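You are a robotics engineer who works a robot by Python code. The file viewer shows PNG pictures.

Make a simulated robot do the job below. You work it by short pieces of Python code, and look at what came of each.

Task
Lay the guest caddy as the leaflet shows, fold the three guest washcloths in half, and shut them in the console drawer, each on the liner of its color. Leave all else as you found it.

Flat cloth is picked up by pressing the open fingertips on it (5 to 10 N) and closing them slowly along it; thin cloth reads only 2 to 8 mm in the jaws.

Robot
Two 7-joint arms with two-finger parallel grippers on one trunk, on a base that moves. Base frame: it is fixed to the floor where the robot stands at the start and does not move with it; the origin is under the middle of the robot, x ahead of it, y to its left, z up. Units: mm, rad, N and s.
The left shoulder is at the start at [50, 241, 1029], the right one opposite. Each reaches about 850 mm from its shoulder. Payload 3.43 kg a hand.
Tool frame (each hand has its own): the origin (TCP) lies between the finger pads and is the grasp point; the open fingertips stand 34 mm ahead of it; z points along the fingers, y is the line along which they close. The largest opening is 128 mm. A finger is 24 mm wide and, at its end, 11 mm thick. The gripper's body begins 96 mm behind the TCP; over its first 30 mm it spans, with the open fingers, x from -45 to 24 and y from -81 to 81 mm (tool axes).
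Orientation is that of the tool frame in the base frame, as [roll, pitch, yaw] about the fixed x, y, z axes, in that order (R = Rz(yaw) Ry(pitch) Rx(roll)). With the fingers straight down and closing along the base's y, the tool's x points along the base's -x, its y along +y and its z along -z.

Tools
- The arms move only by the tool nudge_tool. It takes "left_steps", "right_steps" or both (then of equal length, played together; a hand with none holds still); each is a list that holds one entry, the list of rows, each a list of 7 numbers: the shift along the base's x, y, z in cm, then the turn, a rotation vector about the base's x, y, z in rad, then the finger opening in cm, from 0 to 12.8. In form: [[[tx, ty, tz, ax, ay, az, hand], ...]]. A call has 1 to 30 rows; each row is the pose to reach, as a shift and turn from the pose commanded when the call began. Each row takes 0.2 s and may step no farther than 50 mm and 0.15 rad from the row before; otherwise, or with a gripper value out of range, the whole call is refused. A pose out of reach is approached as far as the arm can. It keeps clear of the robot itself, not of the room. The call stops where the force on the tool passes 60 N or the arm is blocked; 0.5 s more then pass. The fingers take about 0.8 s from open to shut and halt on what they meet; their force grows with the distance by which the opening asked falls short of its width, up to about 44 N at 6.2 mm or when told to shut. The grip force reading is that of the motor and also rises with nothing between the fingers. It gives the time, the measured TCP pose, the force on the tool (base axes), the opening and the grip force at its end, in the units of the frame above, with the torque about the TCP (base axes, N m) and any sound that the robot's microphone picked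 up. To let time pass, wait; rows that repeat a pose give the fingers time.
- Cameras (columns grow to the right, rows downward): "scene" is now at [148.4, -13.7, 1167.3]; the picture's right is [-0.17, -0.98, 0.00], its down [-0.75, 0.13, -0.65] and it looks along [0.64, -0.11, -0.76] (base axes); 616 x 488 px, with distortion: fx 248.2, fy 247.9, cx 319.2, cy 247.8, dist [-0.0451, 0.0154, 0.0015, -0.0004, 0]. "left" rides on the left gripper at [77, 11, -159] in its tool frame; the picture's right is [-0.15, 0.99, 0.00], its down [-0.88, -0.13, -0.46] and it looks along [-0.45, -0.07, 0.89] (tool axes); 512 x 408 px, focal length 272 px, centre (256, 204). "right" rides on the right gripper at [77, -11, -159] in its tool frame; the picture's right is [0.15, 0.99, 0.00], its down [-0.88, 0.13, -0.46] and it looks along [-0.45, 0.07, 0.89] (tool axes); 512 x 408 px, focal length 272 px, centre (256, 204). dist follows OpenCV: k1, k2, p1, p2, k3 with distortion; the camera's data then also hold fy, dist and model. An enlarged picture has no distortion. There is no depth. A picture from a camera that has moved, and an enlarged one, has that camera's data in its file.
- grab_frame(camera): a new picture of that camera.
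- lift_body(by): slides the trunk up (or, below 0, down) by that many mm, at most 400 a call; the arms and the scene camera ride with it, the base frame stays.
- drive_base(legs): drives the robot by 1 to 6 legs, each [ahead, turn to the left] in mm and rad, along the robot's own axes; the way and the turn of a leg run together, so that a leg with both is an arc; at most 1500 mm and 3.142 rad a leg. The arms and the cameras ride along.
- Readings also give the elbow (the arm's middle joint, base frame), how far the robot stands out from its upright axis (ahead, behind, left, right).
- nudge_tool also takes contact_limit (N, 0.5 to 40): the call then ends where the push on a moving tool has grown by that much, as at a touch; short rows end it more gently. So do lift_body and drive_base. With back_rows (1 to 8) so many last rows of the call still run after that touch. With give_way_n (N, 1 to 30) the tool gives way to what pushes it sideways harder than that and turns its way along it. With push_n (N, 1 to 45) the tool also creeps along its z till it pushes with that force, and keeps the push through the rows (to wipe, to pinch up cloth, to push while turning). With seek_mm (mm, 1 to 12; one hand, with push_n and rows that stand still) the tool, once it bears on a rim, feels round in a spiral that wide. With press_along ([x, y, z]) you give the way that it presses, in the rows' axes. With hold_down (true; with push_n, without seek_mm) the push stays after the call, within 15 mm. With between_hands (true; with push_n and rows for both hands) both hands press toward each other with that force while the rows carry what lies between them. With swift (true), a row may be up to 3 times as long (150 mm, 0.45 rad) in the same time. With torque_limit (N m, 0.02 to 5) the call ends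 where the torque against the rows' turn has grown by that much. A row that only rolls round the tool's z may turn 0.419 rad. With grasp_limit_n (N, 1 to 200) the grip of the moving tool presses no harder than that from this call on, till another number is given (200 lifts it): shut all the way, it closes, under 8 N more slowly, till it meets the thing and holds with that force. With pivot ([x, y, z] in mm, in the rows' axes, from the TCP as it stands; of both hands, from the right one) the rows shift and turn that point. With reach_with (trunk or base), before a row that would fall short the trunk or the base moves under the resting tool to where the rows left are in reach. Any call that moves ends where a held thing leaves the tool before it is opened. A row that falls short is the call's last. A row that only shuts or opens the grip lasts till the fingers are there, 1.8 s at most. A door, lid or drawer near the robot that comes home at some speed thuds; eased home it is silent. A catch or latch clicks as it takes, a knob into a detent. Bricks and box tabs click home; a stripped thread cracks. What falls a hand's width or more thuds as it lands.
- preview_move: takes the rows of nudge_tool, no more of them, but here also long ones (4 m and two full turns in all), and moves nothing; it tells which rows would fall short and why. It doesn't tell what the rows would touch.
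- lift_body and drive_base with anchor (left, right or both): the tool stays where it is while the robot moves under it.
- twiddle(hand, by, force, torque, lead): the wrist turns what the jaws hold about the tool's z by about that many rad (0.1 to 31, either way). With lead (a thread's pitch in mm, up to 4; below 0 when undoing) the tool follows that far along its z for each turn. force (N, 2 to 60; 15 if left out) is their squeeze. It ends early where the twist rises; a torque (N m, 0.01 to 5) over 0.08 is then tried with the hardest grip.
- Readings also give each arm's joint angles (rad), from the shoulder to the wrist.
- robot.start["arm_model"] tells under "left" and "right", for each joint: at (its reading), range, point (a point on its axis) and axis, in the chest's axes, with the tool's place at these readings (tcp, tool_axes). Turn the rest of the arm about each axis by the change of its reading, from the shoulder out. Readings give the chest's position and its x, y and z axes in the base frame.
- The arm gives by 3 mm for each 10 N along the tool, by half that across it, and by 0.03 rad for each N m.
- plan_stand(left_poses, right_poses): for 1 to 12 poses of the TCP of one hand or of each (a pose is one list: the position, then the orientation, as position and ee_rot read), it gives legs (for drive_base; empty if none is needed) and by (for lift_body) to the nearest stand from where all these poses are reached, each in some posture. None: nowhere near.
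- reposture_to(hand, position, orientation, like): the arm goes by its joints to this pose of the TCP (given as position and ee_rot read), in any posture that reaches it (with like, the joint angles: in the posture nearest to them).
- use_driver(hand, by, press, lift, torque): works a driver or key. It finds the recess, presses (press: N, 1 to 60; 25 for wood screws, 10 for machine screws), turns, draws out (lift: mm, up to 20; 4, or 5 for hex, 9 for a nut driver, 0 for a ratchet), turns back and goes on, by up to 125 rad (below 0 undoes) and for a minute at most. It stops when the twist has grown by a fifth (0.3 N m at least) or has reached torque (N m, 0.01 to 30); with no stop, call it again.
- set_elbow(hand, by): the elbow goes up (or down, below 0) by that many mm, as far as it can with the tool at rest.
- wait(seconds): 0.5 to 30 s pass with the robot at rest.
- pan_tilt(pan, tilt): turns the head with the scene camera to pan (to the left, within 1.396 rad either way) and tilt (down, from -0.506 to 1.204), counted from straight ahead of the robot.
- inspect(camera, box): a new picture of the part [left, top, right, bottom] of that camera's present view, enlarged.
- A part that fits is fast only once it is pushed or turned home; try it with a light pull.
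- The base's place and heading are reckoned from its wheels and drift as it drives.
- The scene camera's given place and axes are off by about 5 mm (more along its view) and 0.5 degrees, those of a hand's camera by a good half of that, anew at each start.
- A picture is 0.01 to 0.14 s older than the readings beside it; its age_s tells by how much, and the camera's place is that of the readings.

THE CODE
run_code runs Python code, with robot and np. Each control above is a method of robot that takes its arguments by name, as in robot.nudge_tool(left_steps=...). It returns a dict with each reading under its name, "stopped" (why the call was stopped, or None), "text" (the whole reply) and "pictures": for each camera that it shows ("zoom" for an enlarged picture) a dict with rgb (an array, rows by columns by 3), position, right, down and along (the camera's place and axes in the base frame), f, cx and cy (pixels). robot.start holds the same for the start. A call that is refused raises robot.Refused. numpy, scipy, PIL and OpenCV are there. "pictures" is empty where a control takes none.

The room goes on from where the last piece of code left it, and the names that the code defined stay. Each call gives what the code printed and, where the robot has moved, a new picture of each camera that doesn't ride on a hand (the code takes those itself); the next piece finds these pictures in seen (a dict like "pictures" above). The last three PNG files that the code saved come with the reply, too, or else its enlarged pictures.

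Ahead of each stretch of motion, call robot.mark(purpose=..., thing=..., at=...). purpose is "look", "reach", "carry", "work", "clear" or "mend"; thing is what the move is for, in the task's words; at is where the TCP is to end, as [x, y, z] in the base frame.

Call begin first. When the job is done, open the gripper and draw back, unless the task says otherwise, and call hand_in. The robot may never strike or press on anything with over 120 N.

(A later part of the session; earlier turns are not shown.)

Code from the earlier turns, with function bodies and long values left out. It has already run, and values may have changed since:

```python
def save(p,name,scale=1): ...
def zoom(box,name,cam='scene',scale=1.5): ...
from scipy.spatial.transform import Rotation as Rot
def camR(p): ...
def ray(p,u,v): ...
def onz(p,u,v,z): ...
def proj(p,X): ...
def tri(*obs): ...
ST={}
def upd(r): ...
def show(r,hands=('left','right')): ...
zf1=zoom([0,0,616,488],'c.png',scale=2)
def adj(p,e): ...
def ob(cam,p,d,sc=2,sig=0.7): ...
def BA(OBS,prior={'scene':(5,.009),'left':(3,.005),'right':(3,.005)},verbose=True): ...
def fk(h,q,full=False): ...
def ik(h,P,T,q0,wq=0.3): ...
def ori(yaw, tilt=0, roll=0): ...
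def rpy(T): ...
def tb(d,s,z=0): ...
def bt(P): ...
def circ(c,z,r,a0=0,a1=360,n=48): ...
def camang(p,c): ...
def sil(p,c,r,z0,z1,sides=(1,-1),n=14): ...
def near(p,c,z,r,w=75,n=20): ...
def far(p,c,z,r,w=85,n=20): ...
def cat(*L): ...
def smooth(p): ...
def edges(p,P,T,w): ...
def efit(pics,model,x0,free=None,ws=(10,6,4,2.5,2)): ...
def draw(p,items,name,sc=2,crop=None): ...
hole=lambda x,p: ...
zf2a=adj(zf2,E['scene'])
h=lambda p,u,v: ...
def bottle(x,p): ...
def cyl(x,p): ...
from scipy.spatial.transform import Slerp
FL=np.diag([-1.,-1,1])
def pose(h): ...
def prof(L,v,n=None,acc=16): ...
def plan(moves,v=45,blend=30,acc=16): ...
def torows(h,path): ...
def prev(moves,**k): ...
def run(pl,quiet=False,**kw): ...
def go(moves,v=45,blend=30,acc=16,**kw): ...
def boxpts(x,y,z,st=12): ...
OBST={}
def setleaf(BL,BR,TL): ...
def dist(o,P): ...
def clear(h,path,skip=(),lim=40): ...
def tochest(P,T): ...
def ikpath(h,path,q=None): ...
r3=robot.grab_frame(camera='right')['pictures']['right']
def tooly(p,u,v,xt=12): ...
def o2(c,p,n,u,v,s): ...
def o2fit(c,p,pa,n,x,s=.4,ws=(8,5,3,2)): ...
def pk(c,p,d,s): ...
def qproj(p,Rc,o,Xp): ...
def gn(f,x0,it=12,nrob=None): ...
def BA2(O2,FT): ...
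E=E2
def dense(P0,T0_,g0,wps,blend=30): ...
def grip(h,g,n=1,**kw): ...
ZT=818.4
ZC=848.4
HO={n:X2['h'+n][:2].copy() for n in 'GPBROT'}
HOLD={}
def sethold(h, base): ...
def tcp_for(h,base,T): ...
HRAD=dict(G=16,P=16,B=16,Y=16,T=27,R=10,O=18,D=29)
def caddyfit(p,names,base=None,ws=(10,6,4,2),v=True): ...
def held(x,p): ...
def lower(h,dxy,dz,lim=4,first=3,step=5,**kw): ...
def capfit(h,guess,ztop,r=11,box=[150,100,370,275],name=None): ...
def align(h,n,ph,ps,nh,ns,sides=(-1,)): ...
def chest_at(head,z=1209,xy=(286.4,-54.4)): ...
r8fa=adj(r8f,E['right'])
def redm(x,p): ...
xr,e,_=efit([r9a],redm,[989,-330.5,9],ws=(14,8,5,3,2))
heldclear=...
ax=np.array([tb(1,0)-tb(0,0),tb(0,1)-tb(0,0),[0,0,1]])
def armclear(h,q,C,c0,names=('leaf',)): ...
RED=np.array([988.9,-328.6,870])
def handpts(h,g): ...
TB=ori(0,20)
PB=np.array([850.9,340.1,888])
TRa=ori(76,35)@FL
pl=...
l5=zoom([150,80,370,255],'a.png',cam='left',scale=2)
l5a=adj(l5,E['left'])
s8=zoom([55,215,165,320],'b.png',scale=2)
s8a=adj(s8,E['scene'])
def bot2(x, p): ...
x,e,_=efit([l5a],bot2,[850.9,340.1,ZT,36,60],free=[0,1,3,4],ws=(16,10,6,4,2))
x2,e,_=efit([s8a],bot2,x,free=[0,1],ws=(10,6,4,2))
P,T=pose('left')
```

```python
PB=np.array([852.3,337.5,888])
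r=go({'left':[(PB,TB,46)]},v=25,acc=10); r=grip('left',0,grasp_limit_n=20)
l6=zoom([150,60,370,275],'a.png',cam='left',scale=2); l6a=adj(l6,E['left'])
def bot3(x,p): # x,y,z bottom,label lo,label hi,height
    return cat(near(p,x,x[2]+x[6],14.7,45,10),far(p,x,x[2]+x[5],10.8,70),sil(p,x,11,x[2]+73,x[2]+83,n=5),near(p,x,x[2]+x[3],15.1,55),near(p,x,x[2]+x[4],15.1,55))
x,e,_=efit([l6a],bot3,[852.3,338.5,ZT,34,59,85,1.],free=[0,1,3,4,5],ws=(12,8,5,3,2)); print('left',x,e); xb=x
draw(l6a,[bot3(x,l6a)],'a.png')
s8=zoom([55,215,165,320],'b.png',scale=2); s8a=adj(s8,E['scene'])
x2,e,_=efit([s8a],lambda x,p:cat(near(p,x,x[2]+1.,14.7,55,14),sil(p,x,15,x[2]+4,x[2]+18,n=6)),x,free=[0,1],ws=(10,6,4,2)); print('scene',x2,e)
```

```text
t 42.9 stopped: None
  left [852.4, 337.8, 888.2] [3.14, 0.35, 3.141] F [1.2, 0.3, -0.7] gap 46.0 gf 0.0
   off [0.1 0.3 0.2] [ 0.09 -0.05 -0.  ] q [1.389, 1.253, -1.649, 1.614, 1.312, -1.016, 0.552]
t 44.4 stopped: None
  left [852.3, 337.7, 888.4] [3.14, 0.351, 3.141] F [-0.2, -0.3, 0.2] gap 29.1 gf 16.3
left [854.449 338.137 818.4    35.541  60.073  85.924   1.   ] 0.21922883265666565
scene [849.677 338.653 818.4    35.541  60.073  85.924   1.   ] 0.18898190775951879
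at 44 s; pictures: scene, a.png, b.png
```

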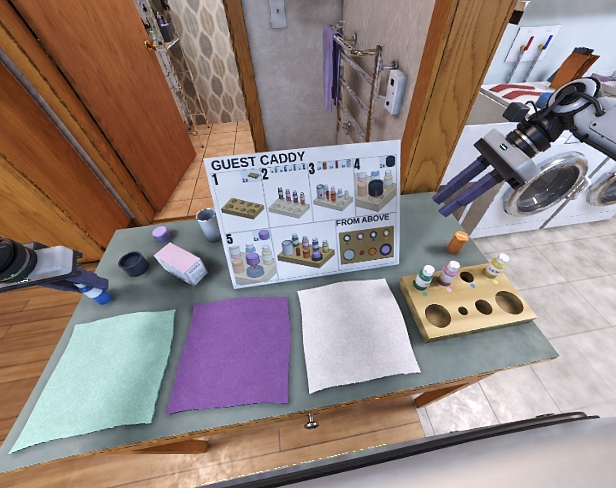

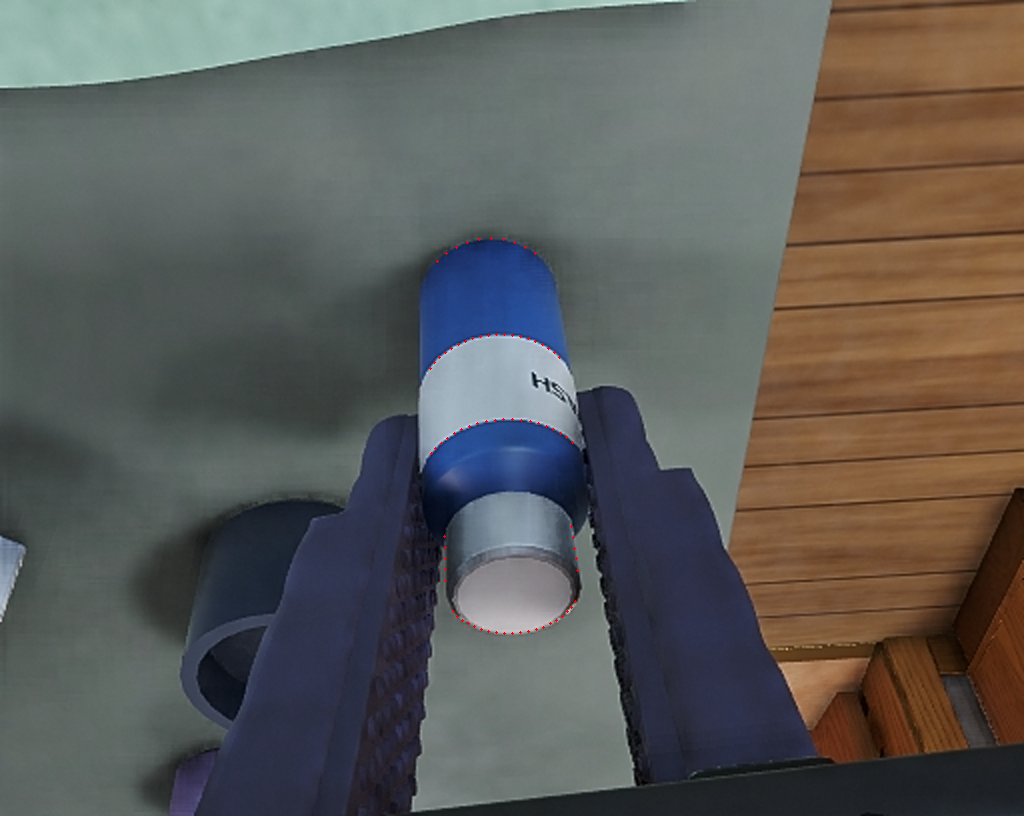

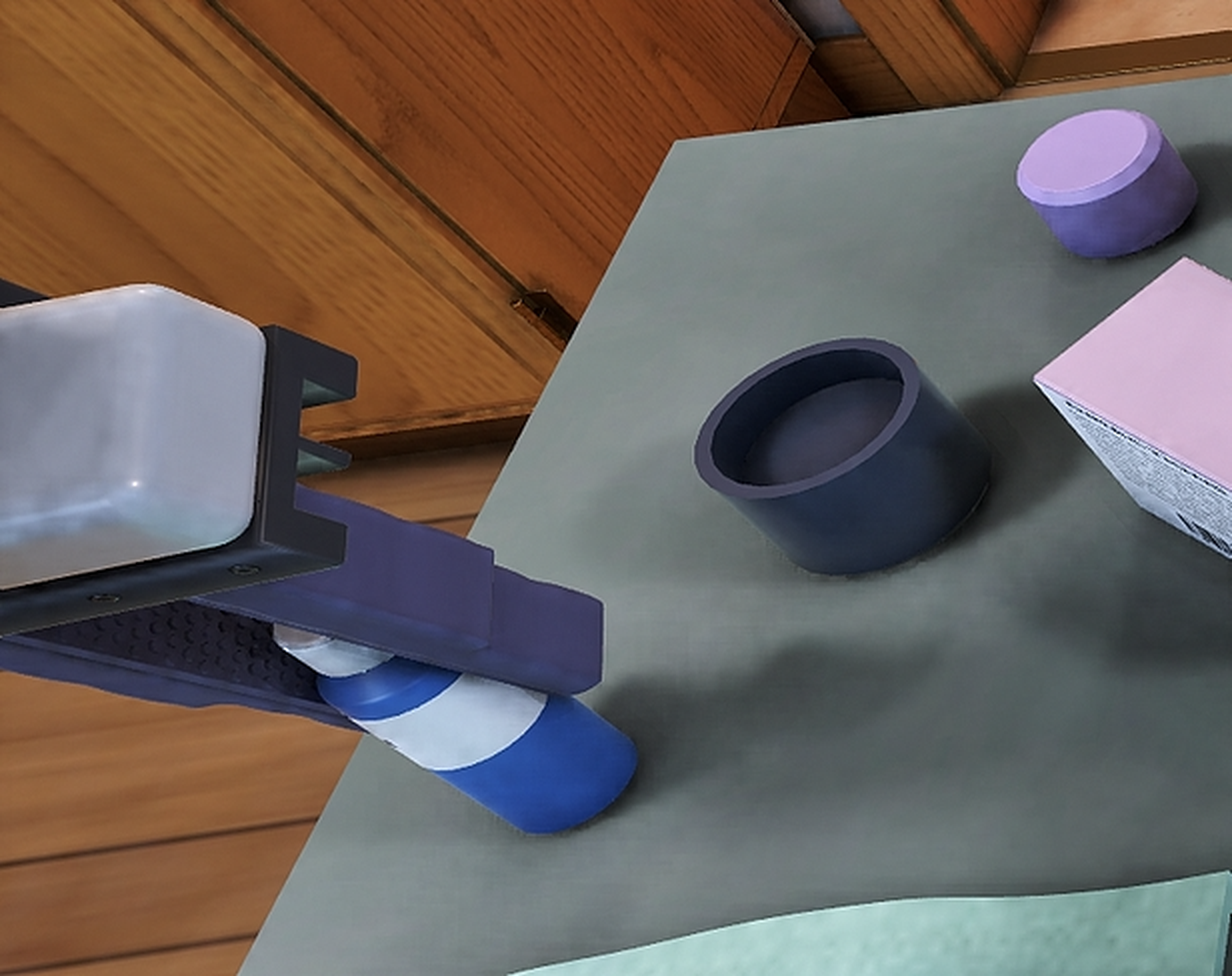

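```python
sethold('left',[xb[0],xb[1],ZT]); print(HOLD['left']); del OBST['blue']
P,T=pose('left'); TBh=T
Tn=Rot.from_euler('z',-28,degrees=True).as_matrix()@T
pl=plan({'left':[(P+[-12,-8,75],T,0),([715,60,1010],Tn,0)]},v=45,blend=45)
print(len(pl['left']),clear('left',[(a,b,30) for a,b,c in pl['left']]),heldclear('left',pl['left'],15,70))
robot.mark(purpose='carry',thing='blue bottle',at=[715,60,1010])
r=run(pl)
robot.mark(purpose='reach',thing='red tube behind the leaflet',at=RED.tolist())
r=upd(robot.drive_base(legs=[[0,0.69]],anchor='right')); print(r['text'])
r=upd(robot.pan_tilt(pan=-1.0,tilt=0.8))
r10=robot.grab_frame(camera='right')['pictures']['right']; save(r10,'a.png',2)
```

```text
(array([22.051,  0.332, 66.471]), array([-0.344,  0.001, -0.939]))
11 {'dish': (38.0, 'fing', 0)} {}
t 47.1 stopped: None
  left [716.9, 59.5, 1010.6] [3.141, 0.354, 2.656] F [-0.1, -0.7, -0.8] gap 29.0 gf 21.1
   off [ 1.9 -0.5  0.6] [-0.13 -0.13  0.19] q [1.614, 0.932, -1.529, 2.269, 1.349, -1.41, 0.976]
time: 53.4
left_position: [545.9, 304.0, 1010.1]
left_ee_rot: [-3.139, 0.357, -2.946]
left_ft_force: [-0.2, 0.5, -0.1]
left_ft_torque: [0.0, -0.01, -0.02]
left_finger_gap: 29.0
left_gripper_force: 21.6
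left_joint angles: [1.599, 0.939, -1.52, 2.272, 1.34, -1.408, 0.974]
left_elbow: [234.7, 484.7, 1214.1]
right_position: [775.7, -494.3, 994.4]
right_ee_rot: [3.135, -0.615, 1.32]
right_ft_force: [-0.2, 0.4, -0.1]
right_ft_torque: [0.0, -0.01, -0.03]
right_finger_gap: 33.6
right_gripper_force: 0.1
right_joint angles: [1.178, 2.217, -1.609, 1.438, -0.641, 1.312, -1.758]
right_elbow: [466.5, -534.7, 1273.3]
trunk travel left (down, up): [-381.0, 20.0]
robot x, y, heading: [286.9, -56.8, 0.577]
stands out: [445.0, 280.0, 539.0, 781.0]
chest position: [286.3, -57.3, 1209.8]
chest axes: [[0.8396, 0.5433, -0.0001], [-0.5433, 0.8396, -0.0001], [0.0, 0.0001, 1.0]]
head pan, tilt: [-0.173, 0.867]
at 55 s; pictures: scene, a.png
```

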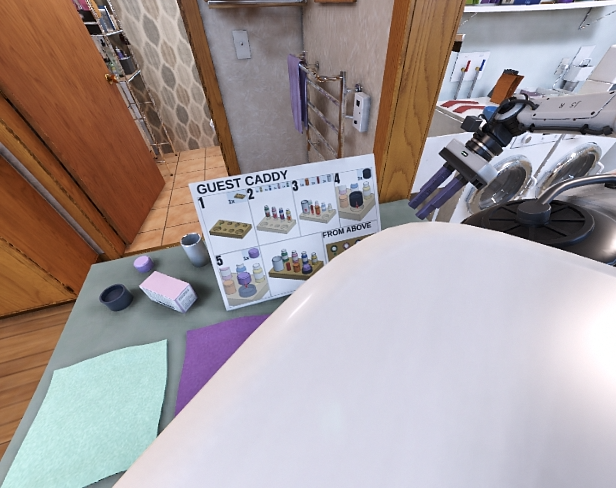

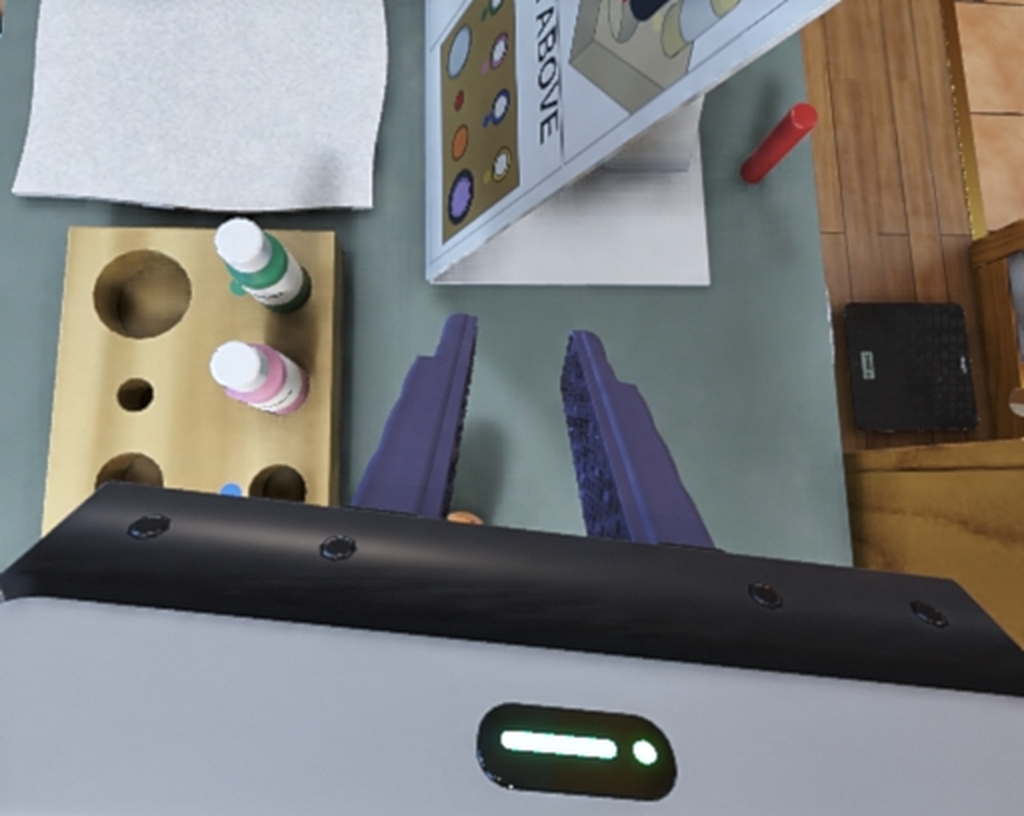

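```python
r10a=adj(r10,E['right'])
r11=zoom([300,30,430,150],'a.png',cam='right',scale=2); r11a=adj(r11,E['right'])
r12=zoom([10,100,190,250],'b.png',cam='right',scale=1); r12a=adj(r12,E['right'])
Hh=caddyfit(r12a,'TR',ws=(16,10,6,4,2))
for n,uv,z in(('plate corner',(709,285),ZT+3),('plate front',(431,283),ZT+3),('strut back',(690,169),ZT+3),('back edge',(830,300),ZT)):
    P=onz(r10a,uv[0]/2,uv[1]/2,z); print(n,P,bt(P))
def tube(x,p): return cat(sil(p,x,x[2],x[4]+4,x[4]+x[3]-4),near(p,x,x[4]+1,x[2]-.4,60,10),far(p,x,x[4]+x[3]-1,x[2]-.4,60,10))
c=onz(r10a,752/2,173/2,ZT); xr2,e,_=efit([r11a],tube,[c[0],c[1],9,66,ZT],free=[0,1,2,3],ws=(14,8,5,3,2)); print('red',xr2,e,bt(xr2),xr)
draw(r11a,[tube(xr2,r11a)],'a.png')
# door frame: its left edge in earlier head pictures
for p,pts in((zf2a,((800,330),(815,250),(838,140),(862,10))),(adj(zf1,E['scene']),((880,10),(858,130)))):
    for u,v in pts:
        o,d=ray(p,u/2,v/2); print(o[:2].round(),np.degrees(np.arctan2(d[1],d[0])).round(2))
r3a=adj(r3,E['right'])
for p,pts in((r3a,((872,326),(1020,330))),(r10a,((848,455),(1020,440))),(r8fa,((715,243),(1020,48)))):
    for u,v in pts: print([bt(onz(p,u/2,v/2,z)) for z in(0,500,900)],bt(p['position']))
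```

```text
caddy shift [-0.111 -0.838] turn -0.49 scale 0.9963 res 0.0
plate corner [ 939.096 -410.091  821.4  ] [461.8 795.9]
plate front [ 751.141 -389.775  821.4  ] [272.7 796. ]
strut back [ 940.664 -324.801  821.4  ] [454.1 710.9]
back edge [1026.708 -428.846  818.4  ] [550.9 805.1]
red [ 986.297 -330.286    8.683   64.311  818.4  ] 0.06891249263613636 [500.1 711.4] [ 988.878 -328.553    8.751]
[434. -87.] -35.98
[434. -87.] -35.26
[434. -87.] -34.71
[434. -87.] -34.0
[151. -17.] -29.19
[151. -17.] -30.04
[array([1132.7,  933.2]), array([778.5, 916.8]), array([495.2, 903.7])] [332.8 896.1]
[array([1457. ,  940.9]), array([959.2, 921.1]), array([561. , 905.2])] [332.8 896.1]
[array([1161.2,  889.4]), array([789.2, 904.4]), array([491.6, 916.4])] [292.8 924.4]
[array([1593.3,  863.1]), array([1036.2,  889.4]), array([590.5, 910.4])] [292.8 924.4]
[array([ 910.8, 1066.3]), array([693.2, 976.6]), array([519.2, 904.9])] [420.7 864.3]
[array([1623.6, 1262.5]), array([1089.6, 1085.8]), array([662.4, 944.3])] [420.7 864.3]
at 55 s; pictures: b.png, a.png
```

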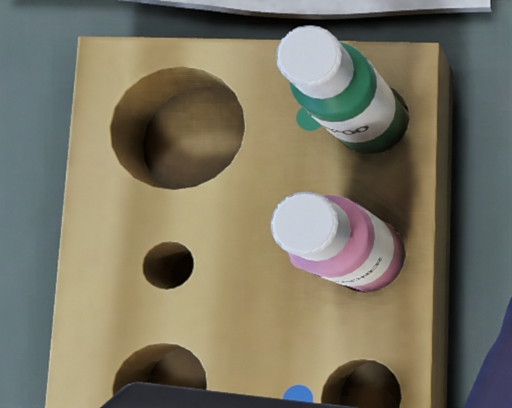

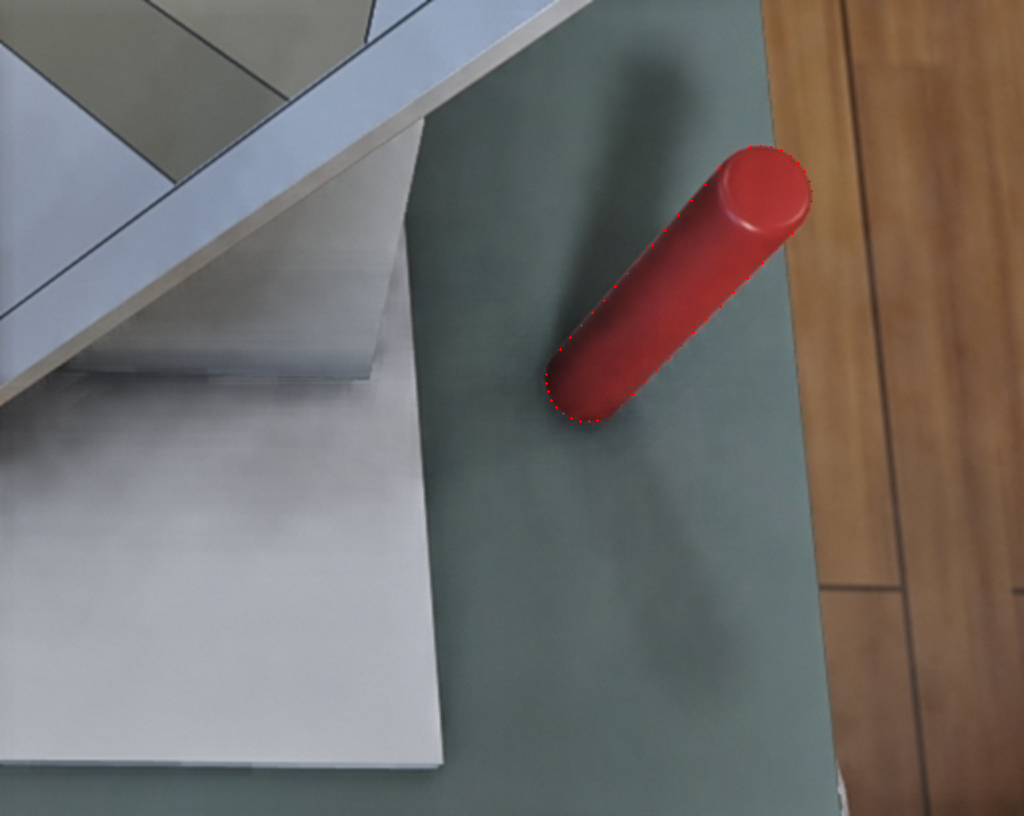

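```python
TR_=ori(80,45)@FL; REDc=np.array([xr2[0],xr2[1],869.]); PR=REDc-15*TR_[:,2]-2.3*TR_[:,1]
OBST['frame']=('box',tb(0,0,0),ax,np.array([620,890,0]),np.array([900,1200,2000]))
OBST['red']=('cyl',xr2[0],xr2[1],9,884)
pl=plan({'right':[(PR-TR_[:,2]*125+[-22,-12,-10],TR_,34),(PR-TR_[:,2]*62,TR_,34)]},v=36,blend=40)
print(len(pl['right']),clear('right',pl['right'],lim=60))
C=np.array(ST['chest axes']).T; c0=np.array(ST['chest position'])
full=pl['right']+[(PR-TR_[:,2]*k,TR_,34) for k in(40,20,0)]
for (q,e),p in zip(ikpath('right',full),full): print(p[0].round(0),q.round(2),round(e,1),armclear('right',q,C,c0))
print(clear('right',full[-3:],lim=60))
print(robot.preview_move(right_steps=[torows('right',full)])['text'])
```

```text
9 {'leaf': (30.1, 'cam', 8), 'strutB': (29.6, 'fing', 8), 'red': (28.8, 'fing', 8), 'strutA': (56.4, 'fing', 8)}
[ 789. -490.  991.] [ 1.18  2.17 -1.61  1.41 -0.63  1.31 -1.76] 0.0 (np.float64(228.1), array([ 480., -537., 1269.]))
[ 817. -481.  985.] [ 1.2   2.08 -1.61  1.32 -0.61  1.33 -1.76] 0.0 (np.float64(208.6), array([ 507., -536., 1258.]))
[ 848. -471.  979.] [ 1.21  1.97 -1.62  1.2  -0.59  1.35 -1.78] 0.0 (np.float64(188.9), array([ 539., -531., 1244.]))
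[ 878. -461.  972.] [ 1.23  1.85 -1.63  1.06 -0.56  1.38 -1.8 ] 0.0 (np.float64(172.5), array([ 572., -521., 1231.]))
[ 909. -451.  966.] [ 1.23  1.72 -1.65  0.89 -0.51  1.43 -1.84] 0.0 (np.float64(156.9), array([ 607., -506., 1217.]))
[ 937. -438.  957.] [ 1.22  1.58 -1.67  0.7  -0.45  1.49 -1.89] 0.0 (np.float64(134.9), array([ 641., -484., 1202.]))
[ 956. -417.  944.] [ 1.2   1.49 -1.67  0.63 -0.42  1.47 -1.89] 0.0 (np.float64(108.5), array([ 660., -469., 1192.]))
[ 969. -395.  930.] [ 1.19  1.45 -1.68  0.64 -0.41  1.42 -1.88] 0.0 (np.float64(84.7), array([ 670., -460., 1186.]))
[ 975. -384.  923.] [ 1.18  1.42 -1.68  0.64 -0.4   1.4  -1.87] 0.0 (np.float64(72.8), array([ 675., -455., 1182.]))
[ 977. -368.  908.] [ 1.15  1.4  -1.69  0.67 -0.37  1.34 -1.88] 0.0 (np.float64(58.3), array([ 678., -451., 1178.]))
[ 980. -354.  894.] [ 1.12  1.38 -1.69  0.69 -0.35  1.3  -1.88] 0.0 (np.float64(45.5), array([ 681., -447., 1173.]))
[ 982. -340.  880.] [ 1.1   1.35 -1.69  0.7  -0.33  1.26 -1.89] 0.0 (np.float64(33.0), array([ 686., -441., 1168.]))
{'strutA': (18.9, 'fing', 2), 'strutB': (18.6, 'fing', 2), 'red': (5.7, 'fing', 1), 'leaf': (26.5, 'cam', 0)}
every row is in reach
at 55 s; pictures: scene
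```

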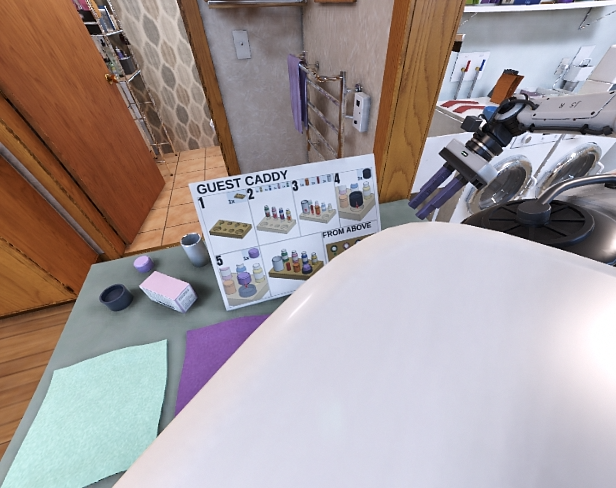

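```python
r=run(pl); print(ST['right_elbow'])
r13=zoom([150,60,370,235],'a.png',cam='right',scale=2); r13a=adj(r13,E['right'])
s9=zoom([330,90,500,225],'b.png',scale=2)
xr3,e,_=efit([r13a],tube,xr2,free=[0,1],ws=(10,6,4,2)); print('red',xr3,e)
```

```text
t 57.1 stopped: None
  right [975.4, -384.1, 923.5] [3.14, -0.784, 1.397] F [0.2, -0.3, 0.1] gap 33.6 gf 0.0
   off [ 0.8 -0.6  0.1] [-0.09 -0.05 -0.02] q [1.159, 1.41, -1.651, 0.618, -0.407, 1.412, -1.878]
[677.2, -452.2, 1178.5]
red [ 986.83  -331.167    8.683   64.311  818.4  ] 0.2544232121259475
at 57 s; pictures: scene, a.png, b.png
```

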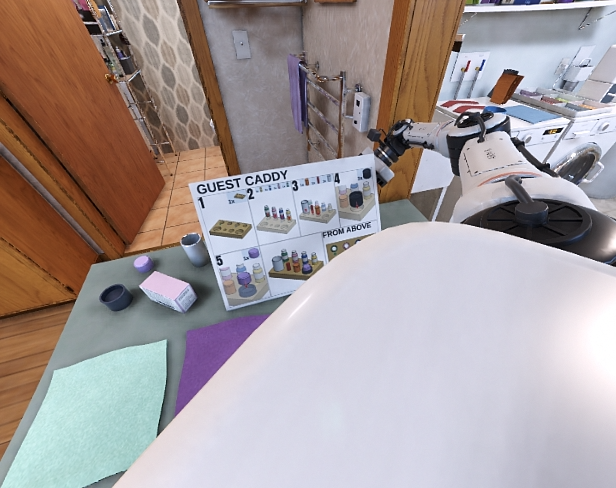

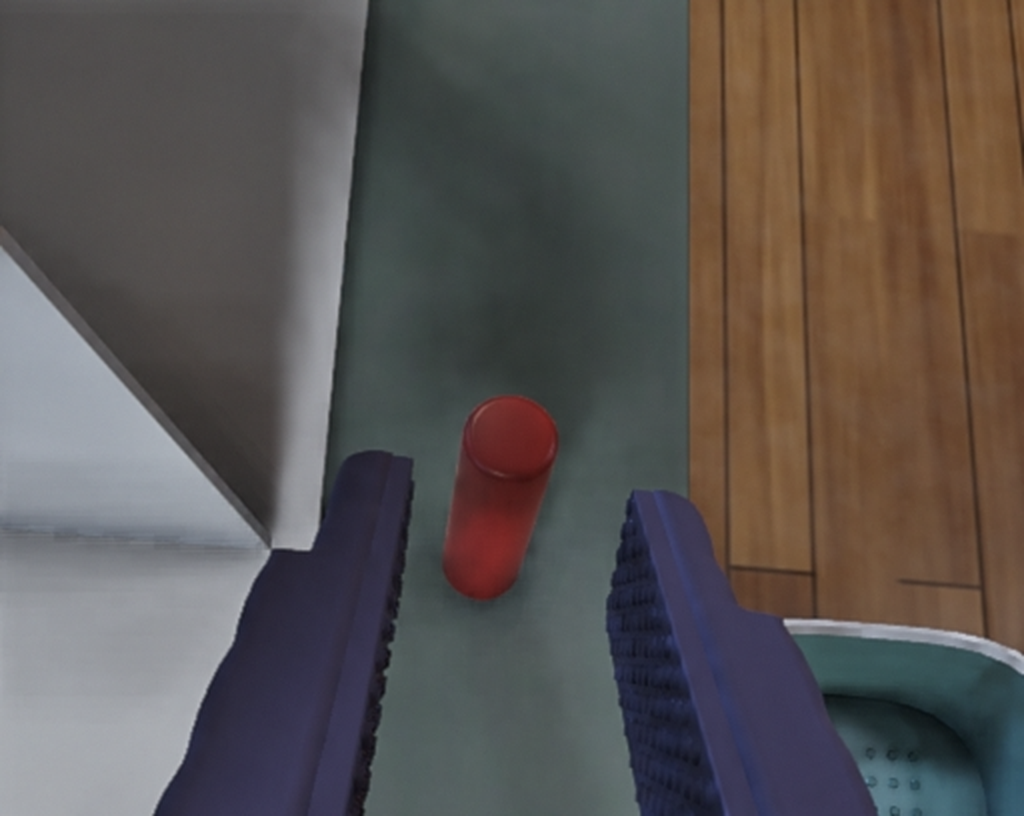

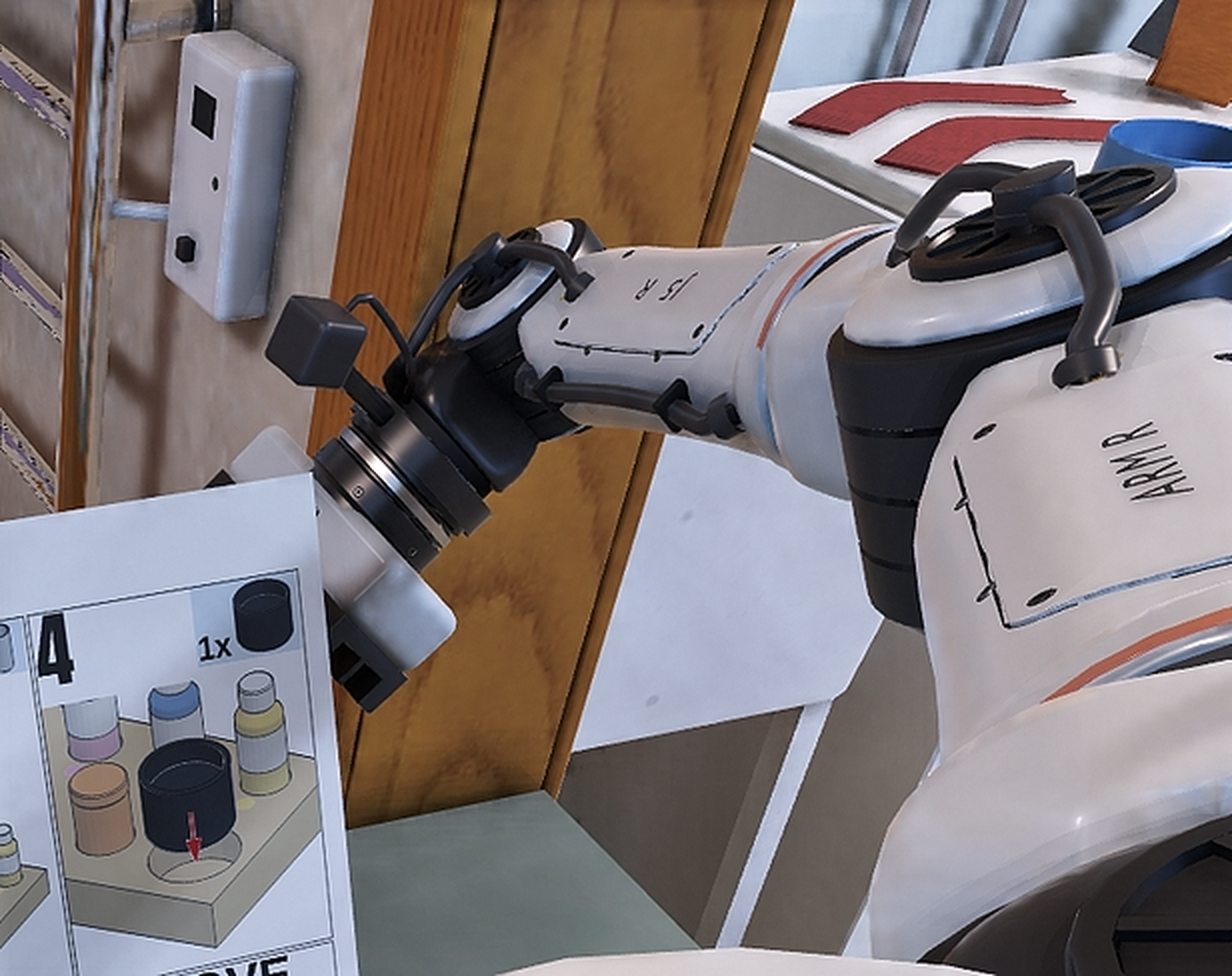

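```python
REDc=np.array([xr3[0],xr3[1],869.]); PR=REDc-15*TR_[:,2]-2.3*TR_[:,1]
r=go({'right':[(PR,TR_,34)]},v=20,acc=10,contact_limit=6); print(ST['right_elbow'])
if not r['stopped']:
    r=grip('right',0,grasp_limit_n=18)
r14=zoom([170,100,350,245],'a.png',cam='right',scale=2); r14a=adj(r14,E['right'])
s9=zoom([330,90,500,225],'b.png',scale=1)
def tube2(x,p): return cat(near(p,x,x[4]+1,x[2]-.4,70,14),circ(x,x[4]+x[3]-1,x[2]-.3,camang(p,x)+70,camang(p,x)+290,24))
xr4,e,_=efit([r14a],tube2,xr3,free=[0,1,3],ws=(12,8,5,3,2)); print('red',xr4,e); draw(r14a,[tube2(xr4,r14a)],'a.png')
```

```text
t 60.0 stopped: None
  right [980.9, -341.0, 879.8] [3.141, -0.785, 1.401] F [-0.1, -0.7, -0.1] gap 33.6 gf 0.0
   off [-1.8  0.2  0.2] [-0.03 -0.02  0.25] q [1.072, 1.353, -1.651, 0.695, -0.344, 1.264, -1.887]
[685.7, -440.7, 1167.1]
t 61.4 stopped: None
  right [980.9, -341.1, 879.8] [3.138, -0.785, 1.401] F [0.2, -0.4, 0.6] gap 17.1 gf 16.9
red [ 986.974 -332.071    8.683   66.185  818.4  ] 0.2501646988193592
at 61 s; pictures: scene, b.png, a.png
```

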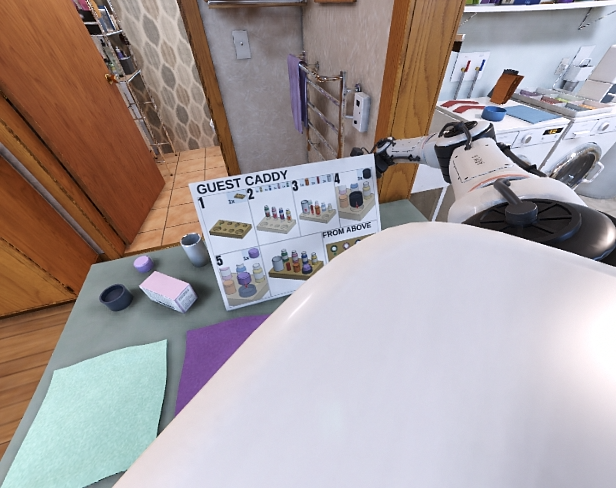

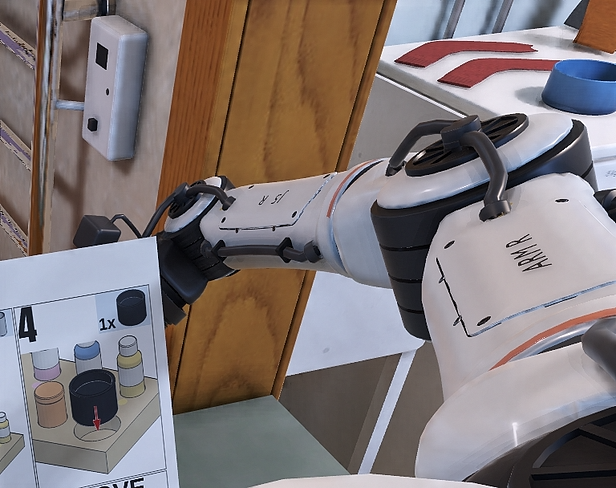

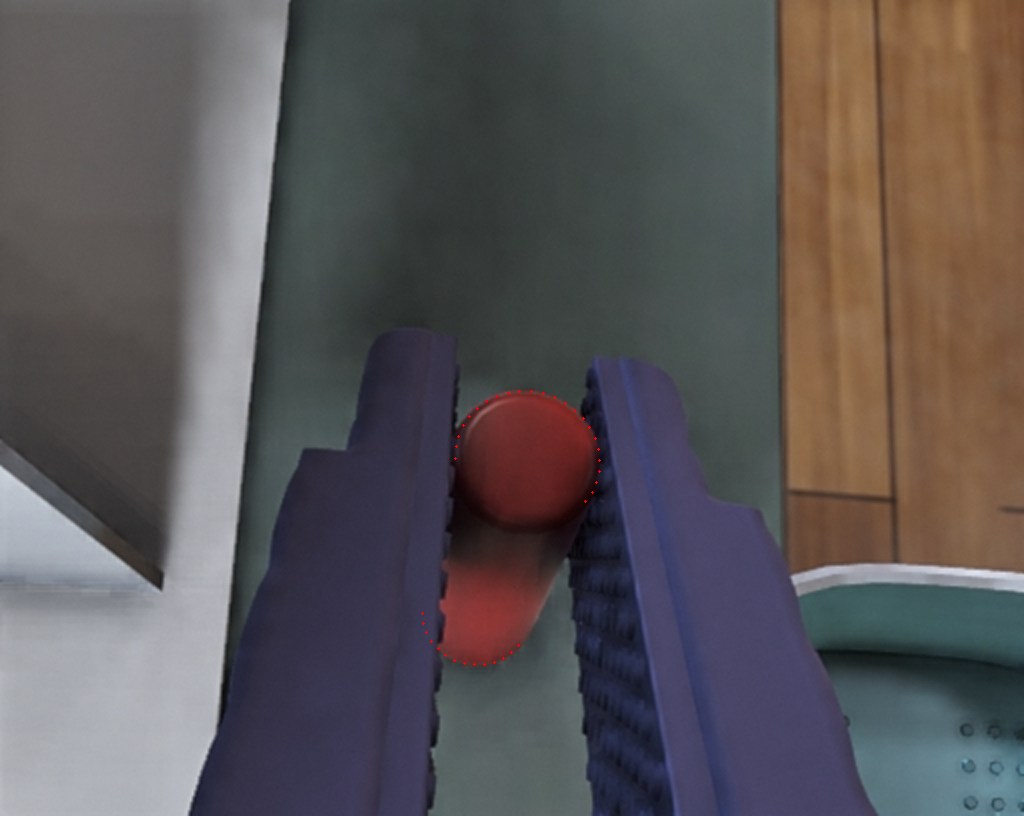

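```python
sethold('right',[xr4[0],xr4[1],ZT]); print(HOLD['right']); del OBST['red']
P,T=pose('right'); TRh=T
pl=plan({'right':[(P-T[:,2]*62,T,0),(P-T[:,2]*125+[-22,-12,-5],T,0),([760,-470,1005],T,0),([680,-290,1010],T,0)]},v=44,blend=45)
print(len(pl['right']),clear('right',[(a,b,18) for a,b,c in pl['right']],lim=50),heldclear('right',pl['right'],9,65))
print([armclear('right',q,C,c0)[0] for q,e in ikpath('right',pl['right'])])
pv=robot.preview_move(right_steps=[torows('right',pl['right'])])['text']; print(pv)
if 'every row' in pv:
    robot.mark(purpose='carry',thing='red tube',at=[680,-290,1010])
    r=run(pl)
    if not r['stopped']:
        robot.mark(purpose='carry',thing='blue bottle',at=[654,-512,895])
        upd(robot.pan_tilt(pan=0.0,tilt=0.9))
        r=upd(robot.drive_base(legs=[[0,-1.45]])); print(r['text'])
        zf3=zoom([0,0,616,488],'a.png',scale=2)
```

```text
(array([-36.378,   4.279,  50.465]), array([ 0.707,  0.003, -0.707]))
14 {'strutA': (26.9, 'fing', 0), 'strutB': (28.9, 'fing', 0), 'leaf': (23.5, 'fing', 5)} {'leaf': 41.3, 'strutA': 42.4, 'strutB': 48.3}
[np.float64(44.1), np.float64(64.4), np.float64(96.7), np.float64(130.7), np.float64(159.1), np.float64(179.0), np.float64(202.1), np.float64(226.3), np.float64(232.3), np.float64(220.7), np.float64(211.1), np.float64(207.9), np.float64(209.7), np.float64(212.0)]
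every row is in reach
t 64.6 stopped: None
  right [681.4, -290.8, 1011.6] [3.14, -0.782, 1.4] F [-0.4, 0.8, -0.2] gap 16.5 gf 15.3
   off [ 1.4 -0.8  1.6] [-0.16  0.11  0.02] q [1.138, 2.498, -1.616, 2.262, -0.588, 0.918, -1.588]
time: 70.2
left_position: [681.8, -259.2, 1009.9]
left_ee_rot: [-3.139, 0.356, 1.916]
left_ft_force: [-0.3, 0.6, 0.8]
left_ft_torque: [-0.01, 0.0, 0.02]
left_finger_gap: 29.0
left_gripper_force: 21.1
left_joint angles: [1.606, 0.939, -1.527, 2.274, 1.34, -1.405, 0.976]
left_elbow: [811.1, 73.3, 1217.7]
right_position: [112.1, -481.5, 1010.4]
right_ee_rot: [3.141, -0.785, -0.022]
right_ft_force: [-1.2, 0.1, -0.2]
right_ft_torque: [0.01, 0.01, 0.0]
right_finger_gap: 16.5
right_gripper_force: 15.7
right_joint angles: [1.14, 2.496, -1.616, 2.258, -0.586, 0.922, -1.59]
right_elbow: [-151.5, -225.9, 1305.7]
trunk travel left (down, up): [-380.0, 21.0]
robot x, y, heading: [287.6, -55.9, -0.849]
stands out: [444.0, 280.0, 539.0, 592.0]
chest position: [286.5, -57.3, 1209.4]
chest axes: [[0.6612, -0.7502, -0.0001], [0.7502, 0.6612, -0.0002], [0.0002, 0.0001, 1.0]]
head pan, tilt: [-0.002, 0.901]
at 70 s; pictures: scene, a.png
```

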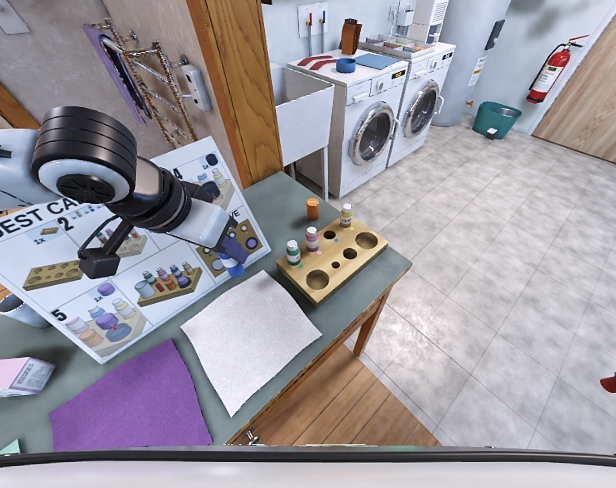

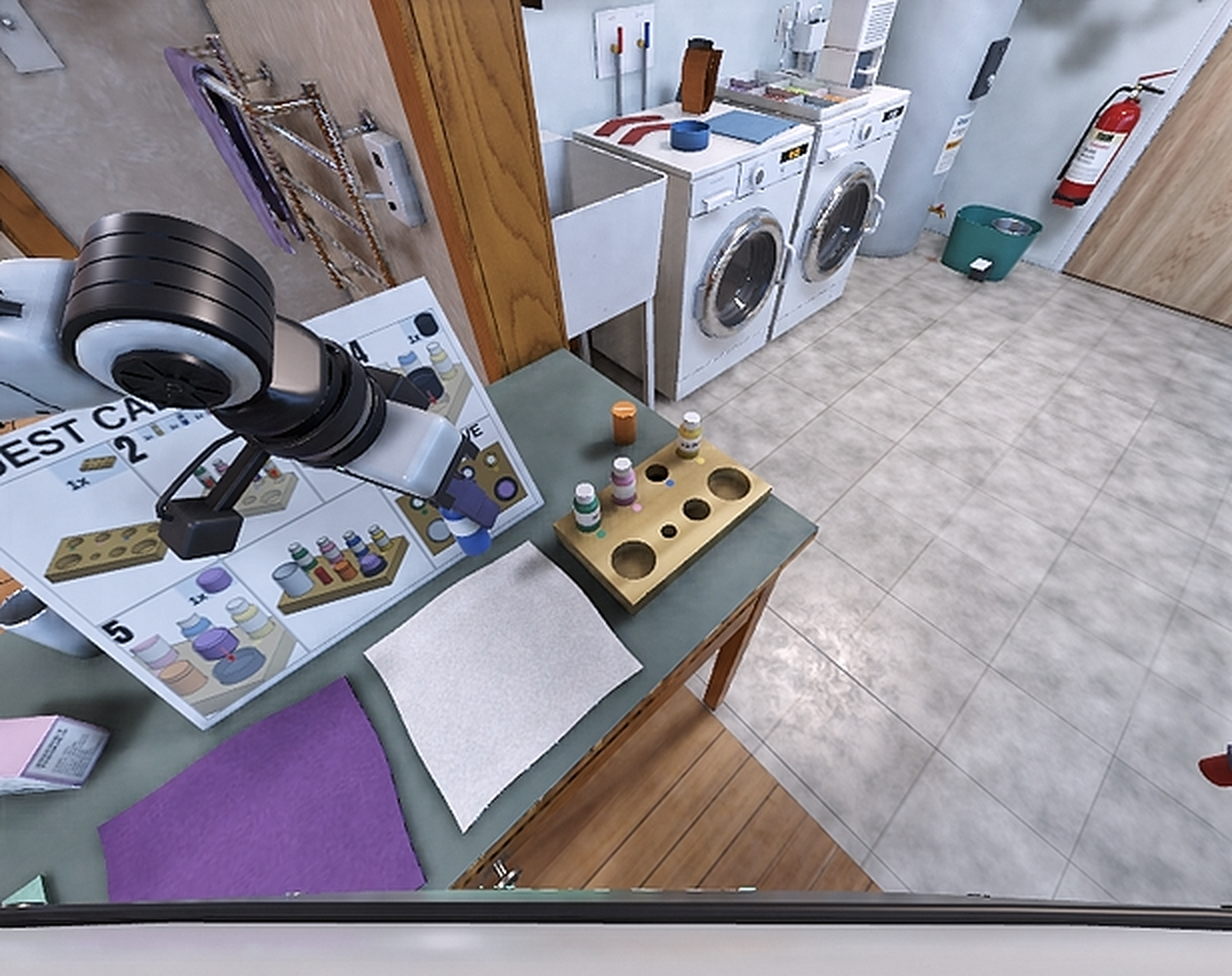

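```python
s10=zoom([270,195,395,310],'b.png',scale=2); s10a=adj(s10,E['scene'])
HOn=caddyfit(s10a,'BTROD',ws=(24,16,10,6,4,2))
def rigid(A,B):
    A=np.array(A);B=np.array(B);a=A-A.mean(0);b=B-B.mean(0)
    th=np.arctan2((a[:,0]*b[:,1]-a[:,1]*b[:,0]).sum(),(a*b).sum()); R=Rot.from_euler('z',th).as_matrix(); t=np.r_[B.mean(0),0]-R@np.r_[A.mean(0),0]; return R,t
draw(s10a,[circ(HOn[n],ZC,HRAD[n]) for n in HOn],'b.png')
print({n:(HOn[n]-HO[n]).round(1) for n in HO})
zf3a=adj(zf3,E['scene'])
print('leaf BL',onz(zf3a,204/2,729/2,823.3),'BR',onz(zf3a,543/2,501/2,823.3))
for yaw in(-62,-72,-80):
    Tn=Rot.from_euler('z',yaw,degrees=True).as_matrix()@TBh
    pl=plan({'left':[(tcp_for('left',[*HOn['B'],ZC+92],Tn),Tn,0),(tcp_for('left',[*HOn['B'],ZC+7],Tn),Tn,0)]},v=40,blend=22)
    print(yaw,len(pl['left']),clear('left',[(a,b,40) for a,b,c in pl['left']]+[(tcp_for('left',[*HOn['B'],ZT+8],Tn),Tn,42)]),heldclear('left',pl['left'],15,70),ikpath('left',pl['left'])[-1])
```

```text
caddy shift [1.038 2.002] turn 0.28 scale 0.9981 res 0.1
{'G': array([0.5, 2.2]), 'P': array([0.8, 2.3]), 'B': array([1.1, 2.4]), 'R': array([0.9, 1.9]), 'O': array([1.2, 1.9]), 'T': array([0.6, 1.8]), 'Y': array([1.4, 2.4]), 'D': array([1.5, 2. ])}
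leaf BL [789.883  33.165 823.3  ] BR [ 751.967 -384.667  823.3  ]
-62 10 {'yellow': (15.6, 'fing', 10), 'pink': (11.0, 'fing', 10)} {'yellow': 32.5, 'green': 28.2, 'pink': 27.7} (array([ 1.473,  0.121, -1.632,  1.254,  1.212, -1.263,  0.965]), np.float64(0.0001722034548402235))
-72 10 {'yellow': (21.0, 'fing', 10), 'pink': (15.8, 'fing', 10)} {'yellow': 32.5, 'green': 28.2, 'pink': 27.7} (array([ 1.466,  0.157, -1.619,  1.269,  1.248, -1.219,  0.765]), np.float64(0.00017194357169629244))
-80 10 {'yellow': (24.1, 'fing', 9), 'pink': (18.6, 'fing', 10)} {'yellow': 32.5, 'green': 28.2, 'pink': 27.7} (array([ 1.459,  0.179, -1.606,  1.269,  1.287, -1.19 ,  0.593]), np.float64(0.00016927183240027837))
at 70 s; pictures: b.png
```

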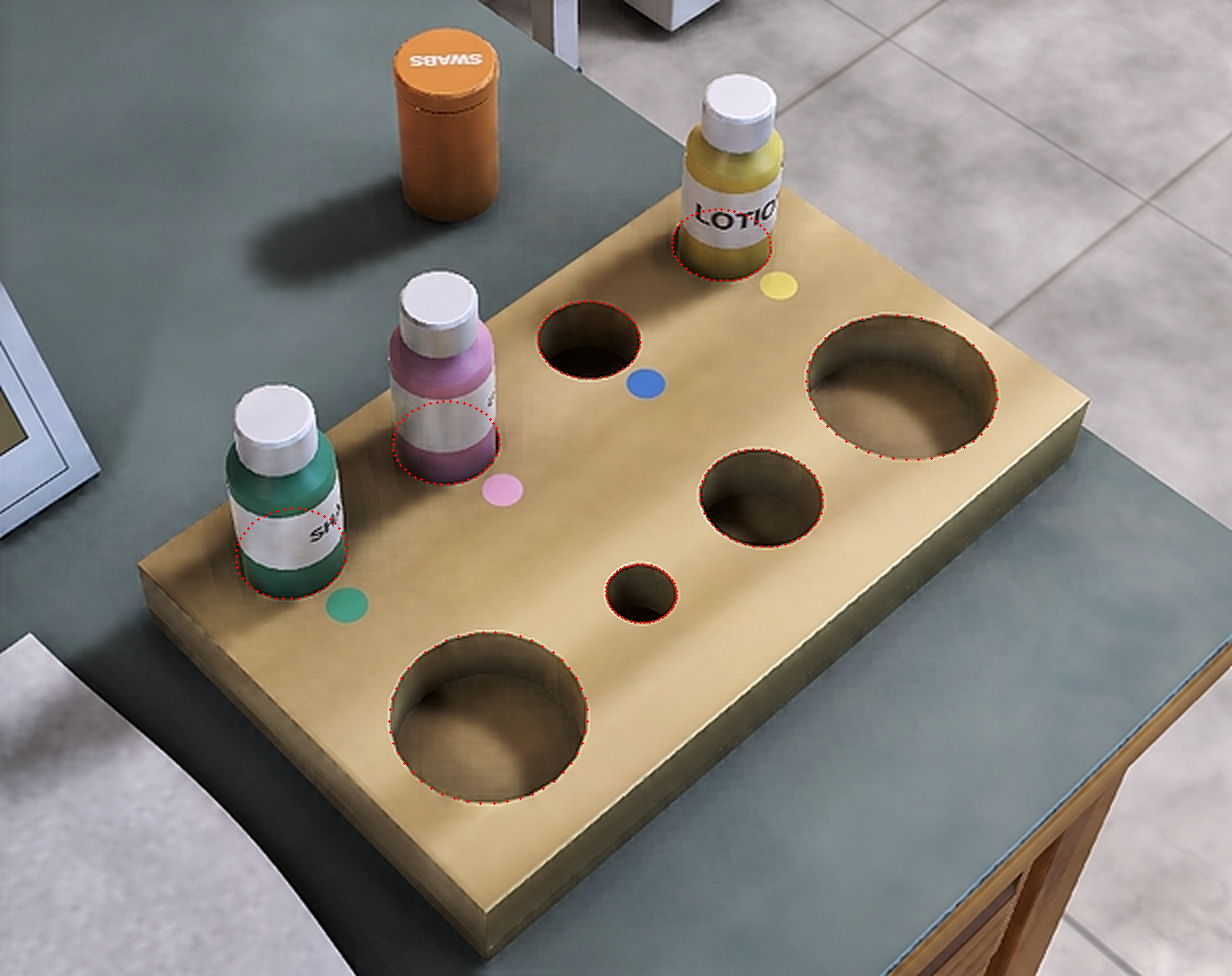

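```python
HO=HOn
for n,k in(('green','G'),('pink','P'),('yellow','Y')): OBST[n]=('cyl',*HO[k],15,912)
Tn=Rot.from_euler('z',-72,degrees=True).as_matrix()@TBh
pl=plan({'left':[(tcp_for('left',[*HO['B'],ZC+92],Tn),Tn,0),(tcp_for('left',[*HO['B'],ZC+8],Tn),Tn,0)]},v=40,blend=22)
robot.mark(purpose='carry',thing='blue bottle',at=tcp_for('left',[*HO['B'],ZT+8],Tn).tolist())
r=run(pl)
l7=zoom([90,10,390,250],'a.png',cam='left',scale=2); l7a=adj(l7,E['left'])
s11=zoom([270,185,395,300],'b.png',scale=2); s11a=adj(s11,E['scene'])
```

```text
t 72.5 stopped: None
  left [652.3, -506.9, 925.5] [3.141, 0.355, 1.88] F [0.1, -0.5, -0.4] gap 29.0 gf 21.3
   off [-1.4  0.5 -0.9] [-0.23 -0.02 -0.27] q [1.464, 0.157, -1.607, 1.272, 1.241, -1.223, 0.761]
at 73 s; pictures: scene, a.png, b.png
```

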